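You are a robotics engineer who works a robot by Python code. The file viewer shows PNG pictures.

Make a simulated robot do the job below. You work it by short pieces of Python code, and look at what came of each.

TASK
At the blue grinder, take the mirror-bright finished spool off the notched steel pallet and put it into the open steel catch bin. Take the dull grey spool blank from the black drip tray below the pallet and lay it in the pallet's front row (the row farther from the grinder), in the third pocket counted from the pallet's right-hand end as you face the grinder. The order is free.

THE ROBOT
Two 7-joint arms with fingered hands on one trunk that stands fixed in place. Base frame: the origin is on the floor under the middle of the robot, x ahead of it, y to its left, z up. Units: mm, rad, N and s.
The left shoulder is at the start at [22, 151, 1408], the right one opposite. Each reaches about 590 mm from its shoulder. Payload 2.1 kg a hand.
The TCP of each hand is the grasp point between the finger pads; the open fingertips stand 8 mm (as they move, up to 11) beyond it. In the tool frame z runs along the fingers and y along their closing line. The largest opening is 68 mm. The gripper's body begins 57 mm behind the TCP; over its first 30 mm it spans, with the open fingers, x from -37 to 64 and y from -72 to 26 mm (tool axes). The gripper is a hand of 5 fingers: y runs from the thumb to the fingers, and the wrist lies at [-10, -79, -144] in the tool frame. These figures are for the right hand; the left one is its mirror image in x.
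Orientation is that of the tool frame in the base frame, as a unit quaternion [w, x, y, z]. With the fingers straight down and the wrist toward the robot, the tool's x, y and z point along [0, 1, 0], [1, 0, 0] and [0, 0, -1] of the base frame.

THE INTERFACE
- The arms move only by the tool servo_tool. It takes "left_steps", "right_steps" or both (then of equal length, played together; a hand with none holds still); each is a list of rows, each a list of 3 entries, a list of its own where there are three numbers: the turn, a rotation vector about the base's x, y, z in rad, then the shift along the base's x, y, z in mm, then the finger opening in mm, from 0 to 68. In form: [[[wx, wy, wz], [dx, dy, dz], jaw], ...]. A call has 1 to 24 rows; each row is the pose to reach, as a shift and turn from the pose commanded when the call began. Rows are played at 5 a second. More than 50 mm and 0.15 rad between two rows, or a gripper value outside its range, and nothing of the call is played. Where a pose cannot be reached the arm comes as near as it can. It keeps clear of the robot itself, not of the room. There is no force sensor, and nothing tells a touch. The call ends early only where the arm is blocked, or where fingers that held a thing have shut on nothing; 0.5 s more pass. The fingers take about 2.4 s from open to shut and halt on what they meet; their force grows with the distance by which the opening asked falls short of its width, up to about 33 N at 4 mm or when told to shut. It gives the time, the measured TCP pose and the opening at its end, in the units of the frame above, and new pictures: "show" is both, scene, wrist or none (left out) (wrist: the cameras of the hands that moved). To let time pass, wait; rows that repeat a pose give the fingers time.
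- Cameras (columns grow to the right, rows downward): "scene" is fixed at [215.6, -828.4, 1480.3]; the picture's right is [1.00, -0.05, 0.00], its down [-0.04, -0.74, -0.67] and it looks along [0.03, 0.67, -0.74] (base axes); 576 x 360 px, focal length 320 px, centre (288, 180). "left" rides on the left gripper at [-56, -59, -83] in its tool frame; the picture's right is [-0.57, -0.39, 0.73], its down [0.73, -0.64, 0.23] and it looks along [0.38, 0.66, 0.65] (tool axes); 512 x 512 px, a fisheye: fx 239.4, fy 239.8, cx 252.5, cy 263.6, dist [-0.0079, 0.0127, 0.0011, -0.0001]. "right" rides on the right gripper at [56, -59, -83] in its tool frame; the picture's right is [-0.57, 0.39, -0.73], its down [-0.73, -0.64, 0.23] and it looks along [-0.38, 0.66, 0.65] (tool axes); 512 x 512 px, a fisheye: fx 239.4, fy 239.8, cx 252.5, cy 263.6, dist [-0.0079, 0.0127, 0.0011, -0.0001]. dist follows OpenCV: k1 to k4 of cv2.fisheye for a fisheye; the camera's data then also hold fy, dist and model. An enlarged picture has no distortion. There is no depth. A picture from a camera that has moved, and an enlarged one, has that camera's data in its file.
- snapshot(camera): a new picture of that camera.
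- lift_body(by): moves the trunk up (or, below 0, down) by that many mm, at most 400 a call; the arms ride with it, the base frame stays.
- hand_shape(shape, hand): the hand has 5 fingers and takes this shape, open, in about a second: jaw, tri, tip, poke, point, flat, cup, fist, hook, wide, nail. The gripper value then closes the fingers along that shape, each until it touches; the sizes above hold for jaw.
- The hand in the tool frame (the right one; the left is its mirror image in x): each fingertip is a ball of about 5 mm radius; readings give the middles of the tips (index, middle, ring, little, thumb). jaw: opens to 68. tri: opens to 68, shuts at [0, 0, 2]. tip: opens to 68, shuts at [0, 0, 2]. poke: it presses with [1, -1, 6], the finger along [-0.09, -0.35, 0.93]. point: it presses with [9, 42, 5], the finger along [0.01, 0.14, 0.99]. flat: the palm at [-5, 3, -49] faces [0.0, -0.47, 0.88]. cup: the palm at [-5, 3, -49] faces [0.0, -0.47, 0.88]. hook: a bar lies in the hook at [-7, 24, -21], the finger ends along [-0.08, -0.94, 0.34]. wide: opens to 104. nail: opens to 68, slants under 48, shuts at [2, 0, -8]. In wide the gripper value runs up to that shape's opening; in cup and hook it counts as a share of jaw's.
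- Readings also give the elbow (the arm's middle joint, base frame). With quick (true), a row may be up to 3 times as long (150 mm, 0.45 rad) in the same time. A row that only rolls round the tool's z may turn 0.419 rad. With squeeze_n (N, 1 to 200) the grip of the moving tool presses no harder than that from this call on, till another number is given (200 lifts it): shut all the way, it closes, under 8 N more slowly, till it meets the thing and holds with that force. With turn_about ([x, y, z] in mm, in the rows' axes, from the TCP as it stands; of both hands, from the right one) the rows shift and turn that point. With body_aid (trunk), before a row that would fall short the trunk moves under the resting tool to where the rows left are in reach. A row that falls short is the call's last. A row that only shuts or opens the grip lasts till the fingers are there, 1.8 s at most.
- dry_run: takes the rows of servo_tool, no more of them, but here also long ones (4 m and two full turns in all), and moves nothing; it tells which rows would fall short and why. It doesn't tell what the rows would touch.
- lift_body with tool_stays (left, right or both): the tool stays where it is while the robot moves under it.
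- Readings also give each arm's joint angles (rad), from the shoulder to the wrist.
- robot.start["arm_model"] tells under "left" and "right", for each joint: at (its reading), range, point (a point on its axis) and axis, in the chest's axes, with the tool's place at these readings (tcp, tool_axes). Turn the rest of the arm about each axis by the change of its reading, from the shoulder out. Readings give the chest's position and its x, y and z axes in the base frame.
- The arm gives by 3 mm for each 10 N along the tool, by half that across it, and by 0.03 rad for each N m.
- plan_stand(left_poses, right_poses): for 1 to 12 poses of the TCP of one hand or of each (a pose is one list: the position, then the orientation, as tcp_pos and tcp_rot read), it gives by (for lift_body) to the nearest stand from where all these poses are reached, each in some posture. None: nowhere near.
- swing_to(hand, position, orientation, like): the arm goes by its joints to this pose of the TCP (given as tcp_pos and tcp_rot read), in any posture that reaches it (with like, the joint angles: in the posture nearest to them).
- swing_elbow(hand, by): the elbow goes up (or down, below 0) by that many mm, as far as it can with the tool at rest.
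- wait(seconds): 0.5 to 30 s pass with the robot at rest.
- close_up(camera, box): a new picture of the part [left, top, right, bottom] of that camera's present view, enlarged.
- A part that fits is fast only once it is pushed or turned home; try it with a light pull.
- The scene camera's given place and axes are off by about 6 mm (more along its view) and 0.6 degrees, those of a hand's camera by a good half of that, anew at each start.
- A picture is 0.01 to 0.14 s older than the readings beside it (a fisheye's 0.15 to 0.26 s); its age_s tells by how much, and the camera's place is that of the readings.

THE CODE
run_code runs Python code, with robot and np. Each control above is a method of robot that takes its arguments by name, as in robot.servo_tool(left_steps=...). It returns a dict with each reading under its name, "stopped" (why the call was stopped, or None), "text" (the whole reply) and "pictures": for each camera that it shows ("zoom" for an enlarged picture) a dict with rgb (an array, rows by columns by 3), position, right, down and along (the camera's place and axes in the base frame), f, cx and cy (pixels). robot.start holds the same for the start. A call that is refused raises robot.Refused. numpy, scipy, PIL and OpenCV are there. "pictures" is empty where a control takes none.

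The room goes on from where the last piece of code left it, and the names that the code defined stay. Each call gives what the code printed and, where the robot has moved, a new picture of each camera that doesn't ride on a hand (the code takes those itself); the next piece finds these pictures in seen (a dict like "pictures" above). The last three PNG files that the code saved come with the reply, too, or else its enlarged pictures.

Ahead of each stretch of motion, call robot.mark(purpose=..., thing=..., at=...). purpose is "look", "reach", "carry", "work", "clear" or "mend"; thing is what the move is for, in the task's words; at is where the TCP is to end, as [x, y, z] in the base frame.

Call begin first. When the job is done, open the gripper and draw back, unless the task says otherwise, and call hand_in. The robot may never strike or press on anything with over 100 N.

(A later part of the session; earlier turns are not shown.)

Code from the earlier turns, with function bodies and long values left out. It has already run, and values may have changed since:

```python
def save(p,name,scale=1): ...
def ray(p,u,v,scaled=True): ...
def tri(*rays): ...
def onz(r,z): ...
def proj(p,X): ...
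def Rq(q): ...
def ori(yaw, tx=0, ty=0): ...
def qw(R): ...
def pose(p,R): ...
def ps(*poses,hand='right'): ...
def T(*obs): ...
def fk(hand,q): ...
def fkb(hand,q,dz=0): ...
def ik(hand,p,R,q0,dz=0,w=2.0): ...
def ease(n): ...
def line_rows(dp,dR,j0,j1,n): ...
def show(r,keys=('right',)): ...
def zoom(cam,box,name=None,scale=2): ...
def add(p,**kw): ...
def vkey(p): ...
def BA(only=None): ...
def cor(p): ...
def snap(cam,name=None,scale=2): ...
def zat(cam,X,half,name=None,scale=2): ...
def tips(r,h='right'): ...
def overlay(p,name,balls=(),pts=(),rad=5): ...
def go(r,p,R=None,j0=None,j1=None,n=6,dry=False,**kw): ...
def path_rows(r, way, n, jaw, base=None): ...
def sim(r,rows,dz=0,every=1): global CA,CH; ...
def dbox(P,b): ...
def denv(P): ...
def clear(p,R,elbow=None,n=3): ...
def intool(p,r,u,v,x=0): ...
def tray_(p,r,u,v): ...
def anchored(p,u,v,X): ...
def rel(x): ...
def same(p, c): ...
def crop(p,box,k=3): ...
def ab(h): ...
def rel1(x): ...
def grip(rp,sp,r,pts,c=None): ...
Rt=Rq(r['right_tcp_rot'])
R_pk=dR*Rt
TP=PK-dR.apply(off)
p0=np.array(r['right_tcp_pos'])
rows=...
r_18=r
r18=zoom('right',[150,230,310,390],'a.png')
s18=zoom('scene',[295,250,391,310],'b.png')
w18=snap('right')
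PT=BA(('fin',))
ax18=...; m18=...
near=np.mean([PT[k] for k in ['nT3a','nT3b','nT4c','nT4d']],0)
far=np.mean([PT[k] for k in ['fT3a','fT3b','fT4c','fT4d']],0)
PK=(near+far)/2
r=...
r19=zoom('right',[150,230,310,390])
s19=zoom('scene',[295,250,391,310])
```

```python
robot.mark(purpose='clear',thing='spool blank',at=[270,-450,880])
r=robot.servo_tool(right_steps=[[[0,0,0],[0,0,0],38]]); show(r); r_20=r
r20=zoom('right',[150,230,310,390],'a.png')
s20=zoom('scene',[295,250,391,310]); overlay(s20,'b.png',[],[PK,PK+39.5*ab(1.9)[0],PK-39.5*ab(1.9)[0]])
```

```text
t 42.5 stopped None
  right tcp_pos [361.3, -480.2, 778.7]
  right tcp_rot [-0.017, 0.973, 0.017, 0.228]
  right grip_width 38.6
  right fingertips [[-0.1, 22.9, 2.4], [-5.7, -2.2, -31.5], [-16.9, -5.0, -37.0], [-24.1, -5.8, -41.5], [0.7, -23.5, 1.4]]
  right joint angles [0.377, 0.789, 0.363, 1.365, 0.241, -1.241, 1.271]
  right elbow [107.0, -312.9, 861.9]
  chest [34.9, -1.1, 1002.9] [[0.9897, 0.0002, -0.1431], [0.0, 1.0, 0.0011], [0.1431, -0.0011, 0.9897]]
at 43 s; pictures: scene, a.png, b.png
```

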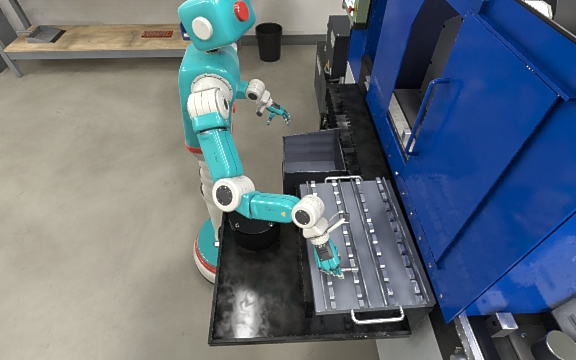

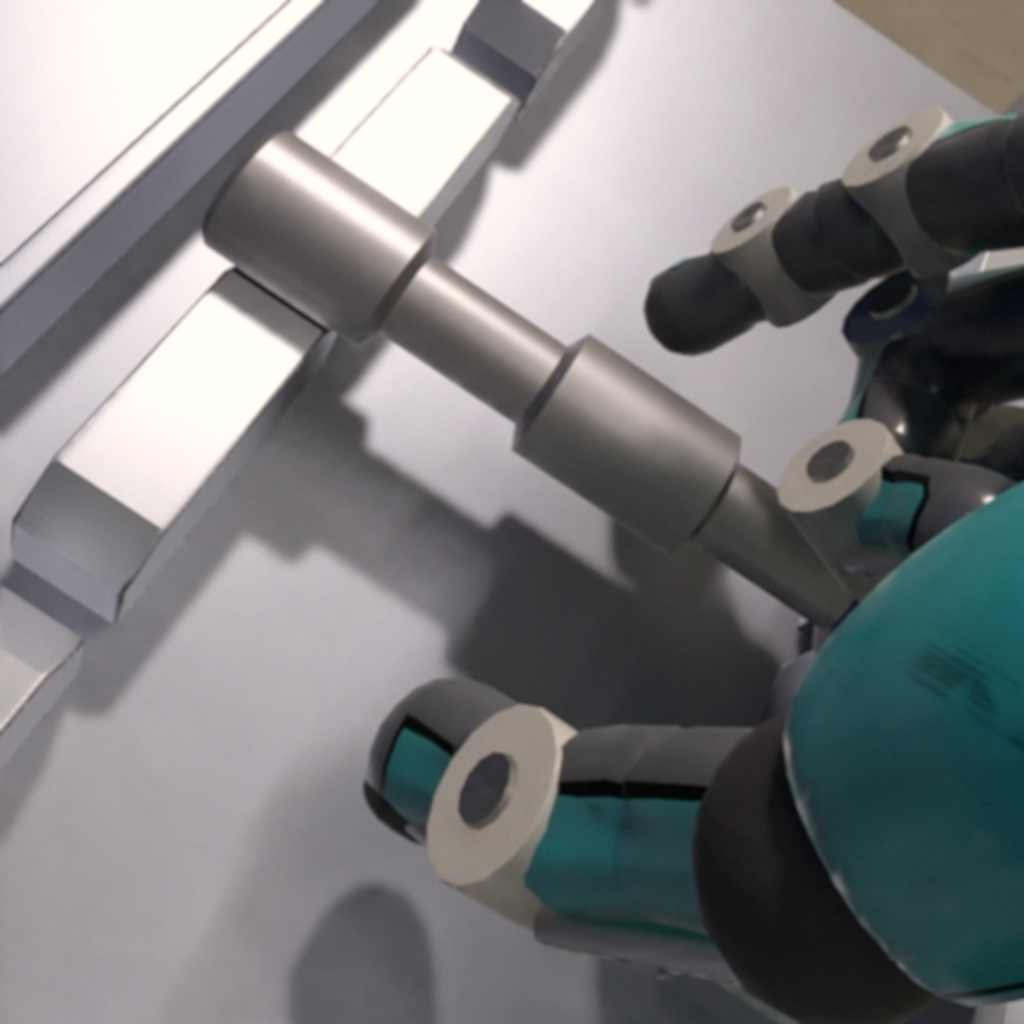

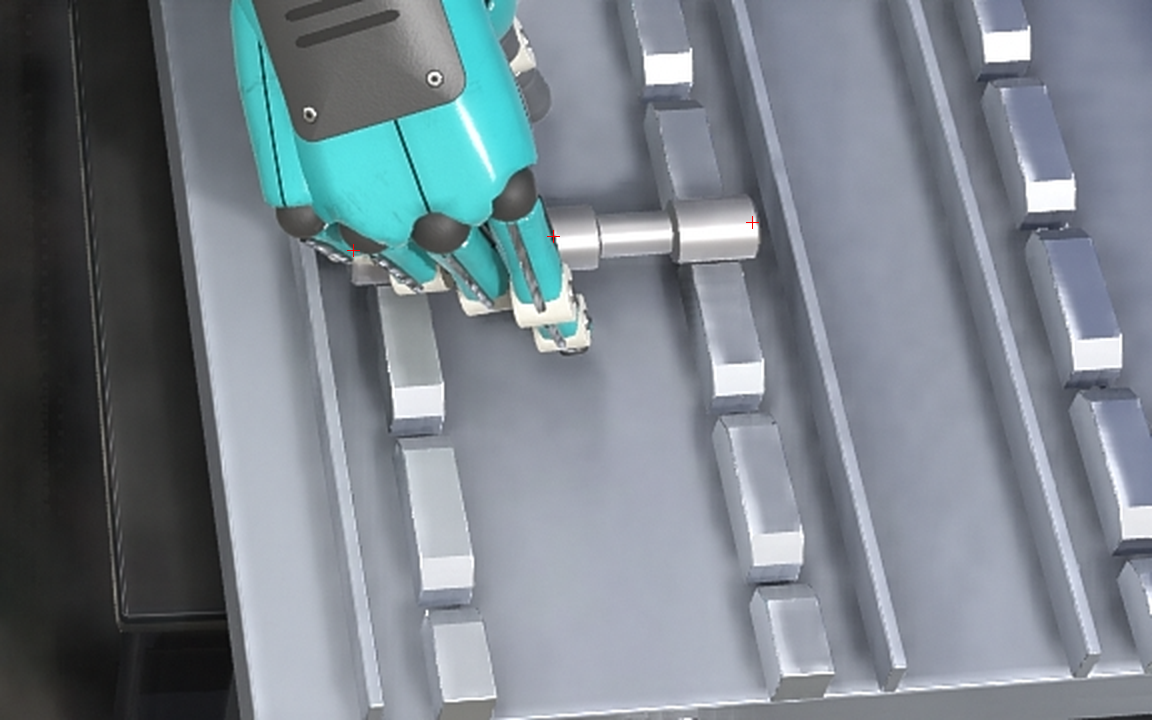

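```python
Rt=Rq(r['right_tcp_rot']); p0=np.array(r['right_tcp_pos'])
rows=path_rows(r,[(p0+[-3,0,35],Rt),([270,-450,880],Rt)],8,(38,68))
d=robot.dry_run(right_steps=rows)['text']; print(d)
if d.startswith('every row'):
    r=robot.servo_tool(right_steps=rows); show(r,('right','left'))
zoom('scene',[270,120,450,330],'a.png')
zoom('scene',[295,255,391,320],'b.png')
zoom('scene',[265,115,377,185],'c.png')
```

```text
max step 30.6 0.0
every row is in reach
right fingertips at the last pose, as now bent (base frame): [[273.0, -474.0, 877.0], [251.0, -450.0, 906.0], [239.0, -448.0, 906.0], [230.0, -447.0, 907.0], [270.0, -427.0, 879.0]]
t 44.6 stopped None
  right tcp_pos [269.5, -451.4, 882.4]
  right tcp_rot [-0.017, 0.973, 0.017, 0.228]
  right grip_width 62.2
  right fingertips [[-0.8, 38.0, 2.3], [-6.4, -1.8, -30.1], [-16.9, -5.0, -37.0], [-23.8, -5.8, -41.1], [-0.7, -39.0, 0.5]]
  right joint angles [0.079, 0.817, 0.876, 2.021, 0.431, -1.803, 1.175]
  right elbow [59.5, -320.7, 863.0]
  left tcp_pos [229.0, 175.1, 690.1]
  left tcp_rot [-0.002, 0.707, 0.707, 0.0]
  left grip_width 67.6
  left fingertips [[-4.4, 38.5, 1.9], [7.2, 38.9, 2.6], [17.9, 38.9, 0.1], [28.3, 37.2, -11.8], [0.2, -39.6, 0.8]]
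  left joint angles [-0.503, 0.452, -0.01, 2.428, 0.124, -1.115, 0.384]
  left elbow [-46.1, 247.9, 826.7]
  chest [34.5, -1.1, 1002.5] [[0.9897, 0.0001, -0.1429], [0.0, 1.0, 0.0011], [0.1429, -0.001, 0.9897]]
at 45 s; pictures: scene, a.png, b.png, c.png
```

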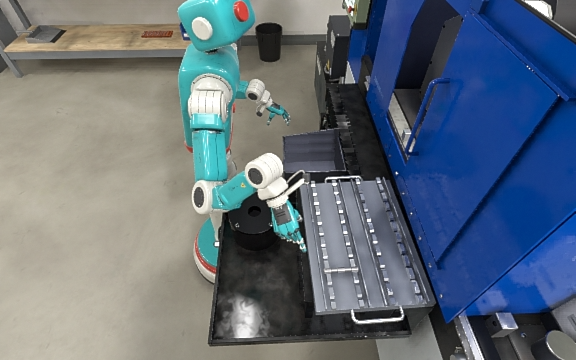

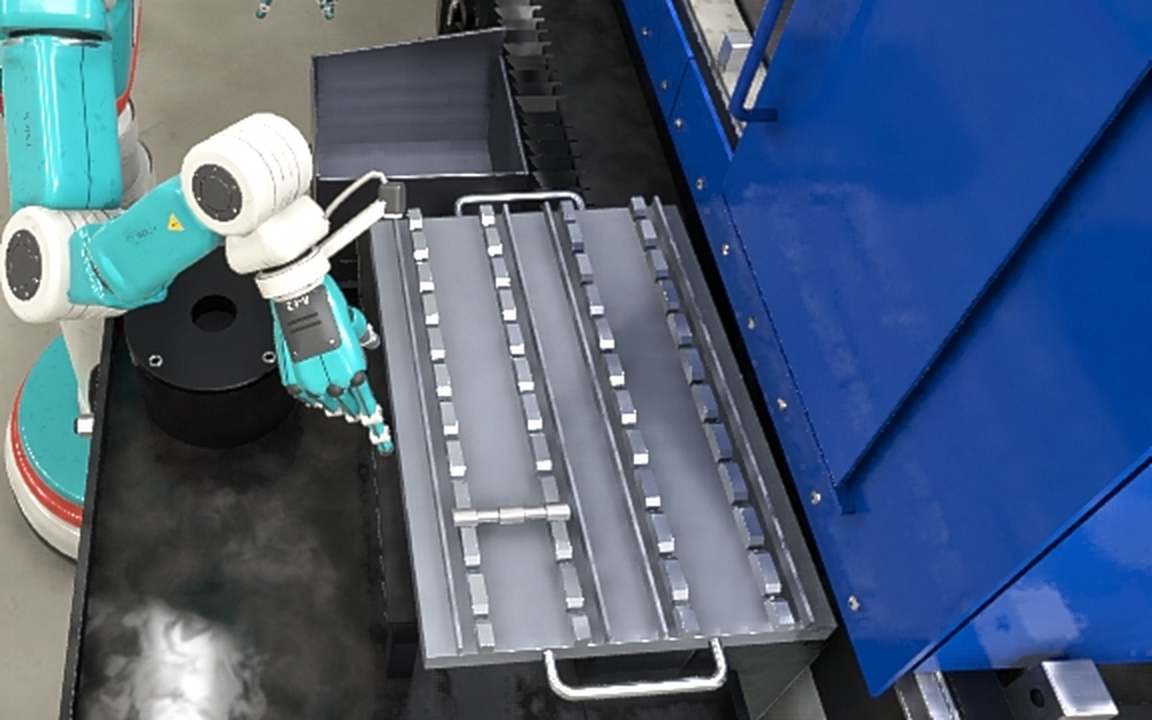

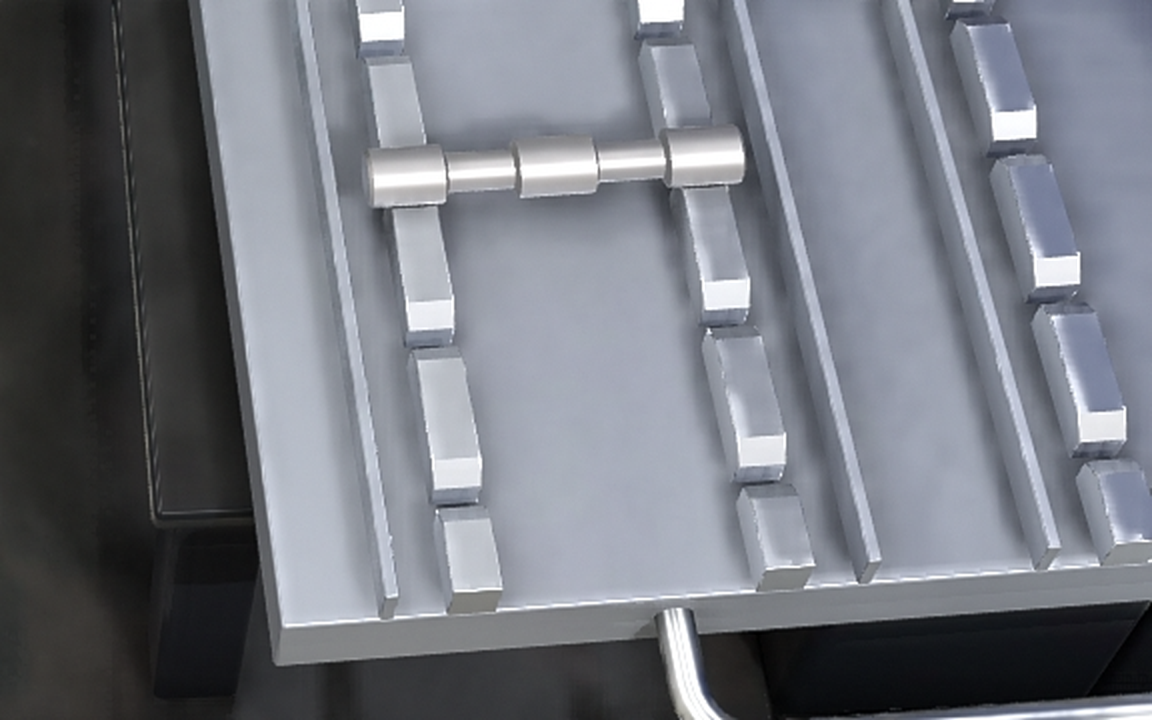

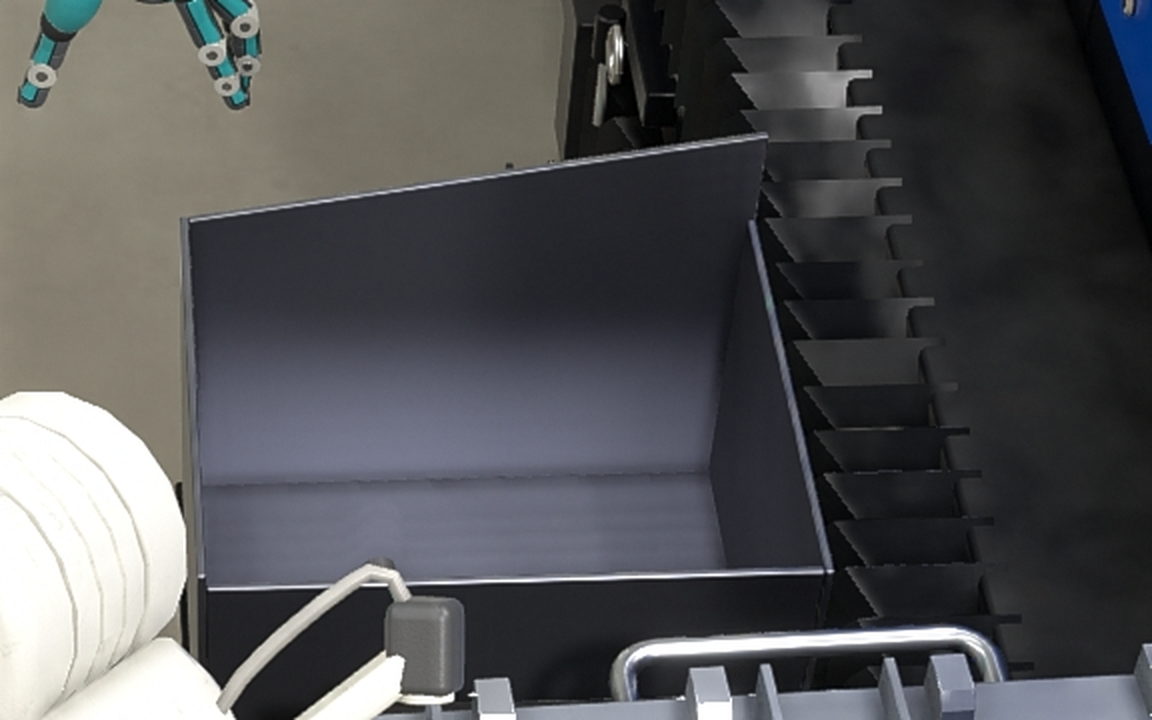

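Request:
hand_in()

```text
Handed in.
```

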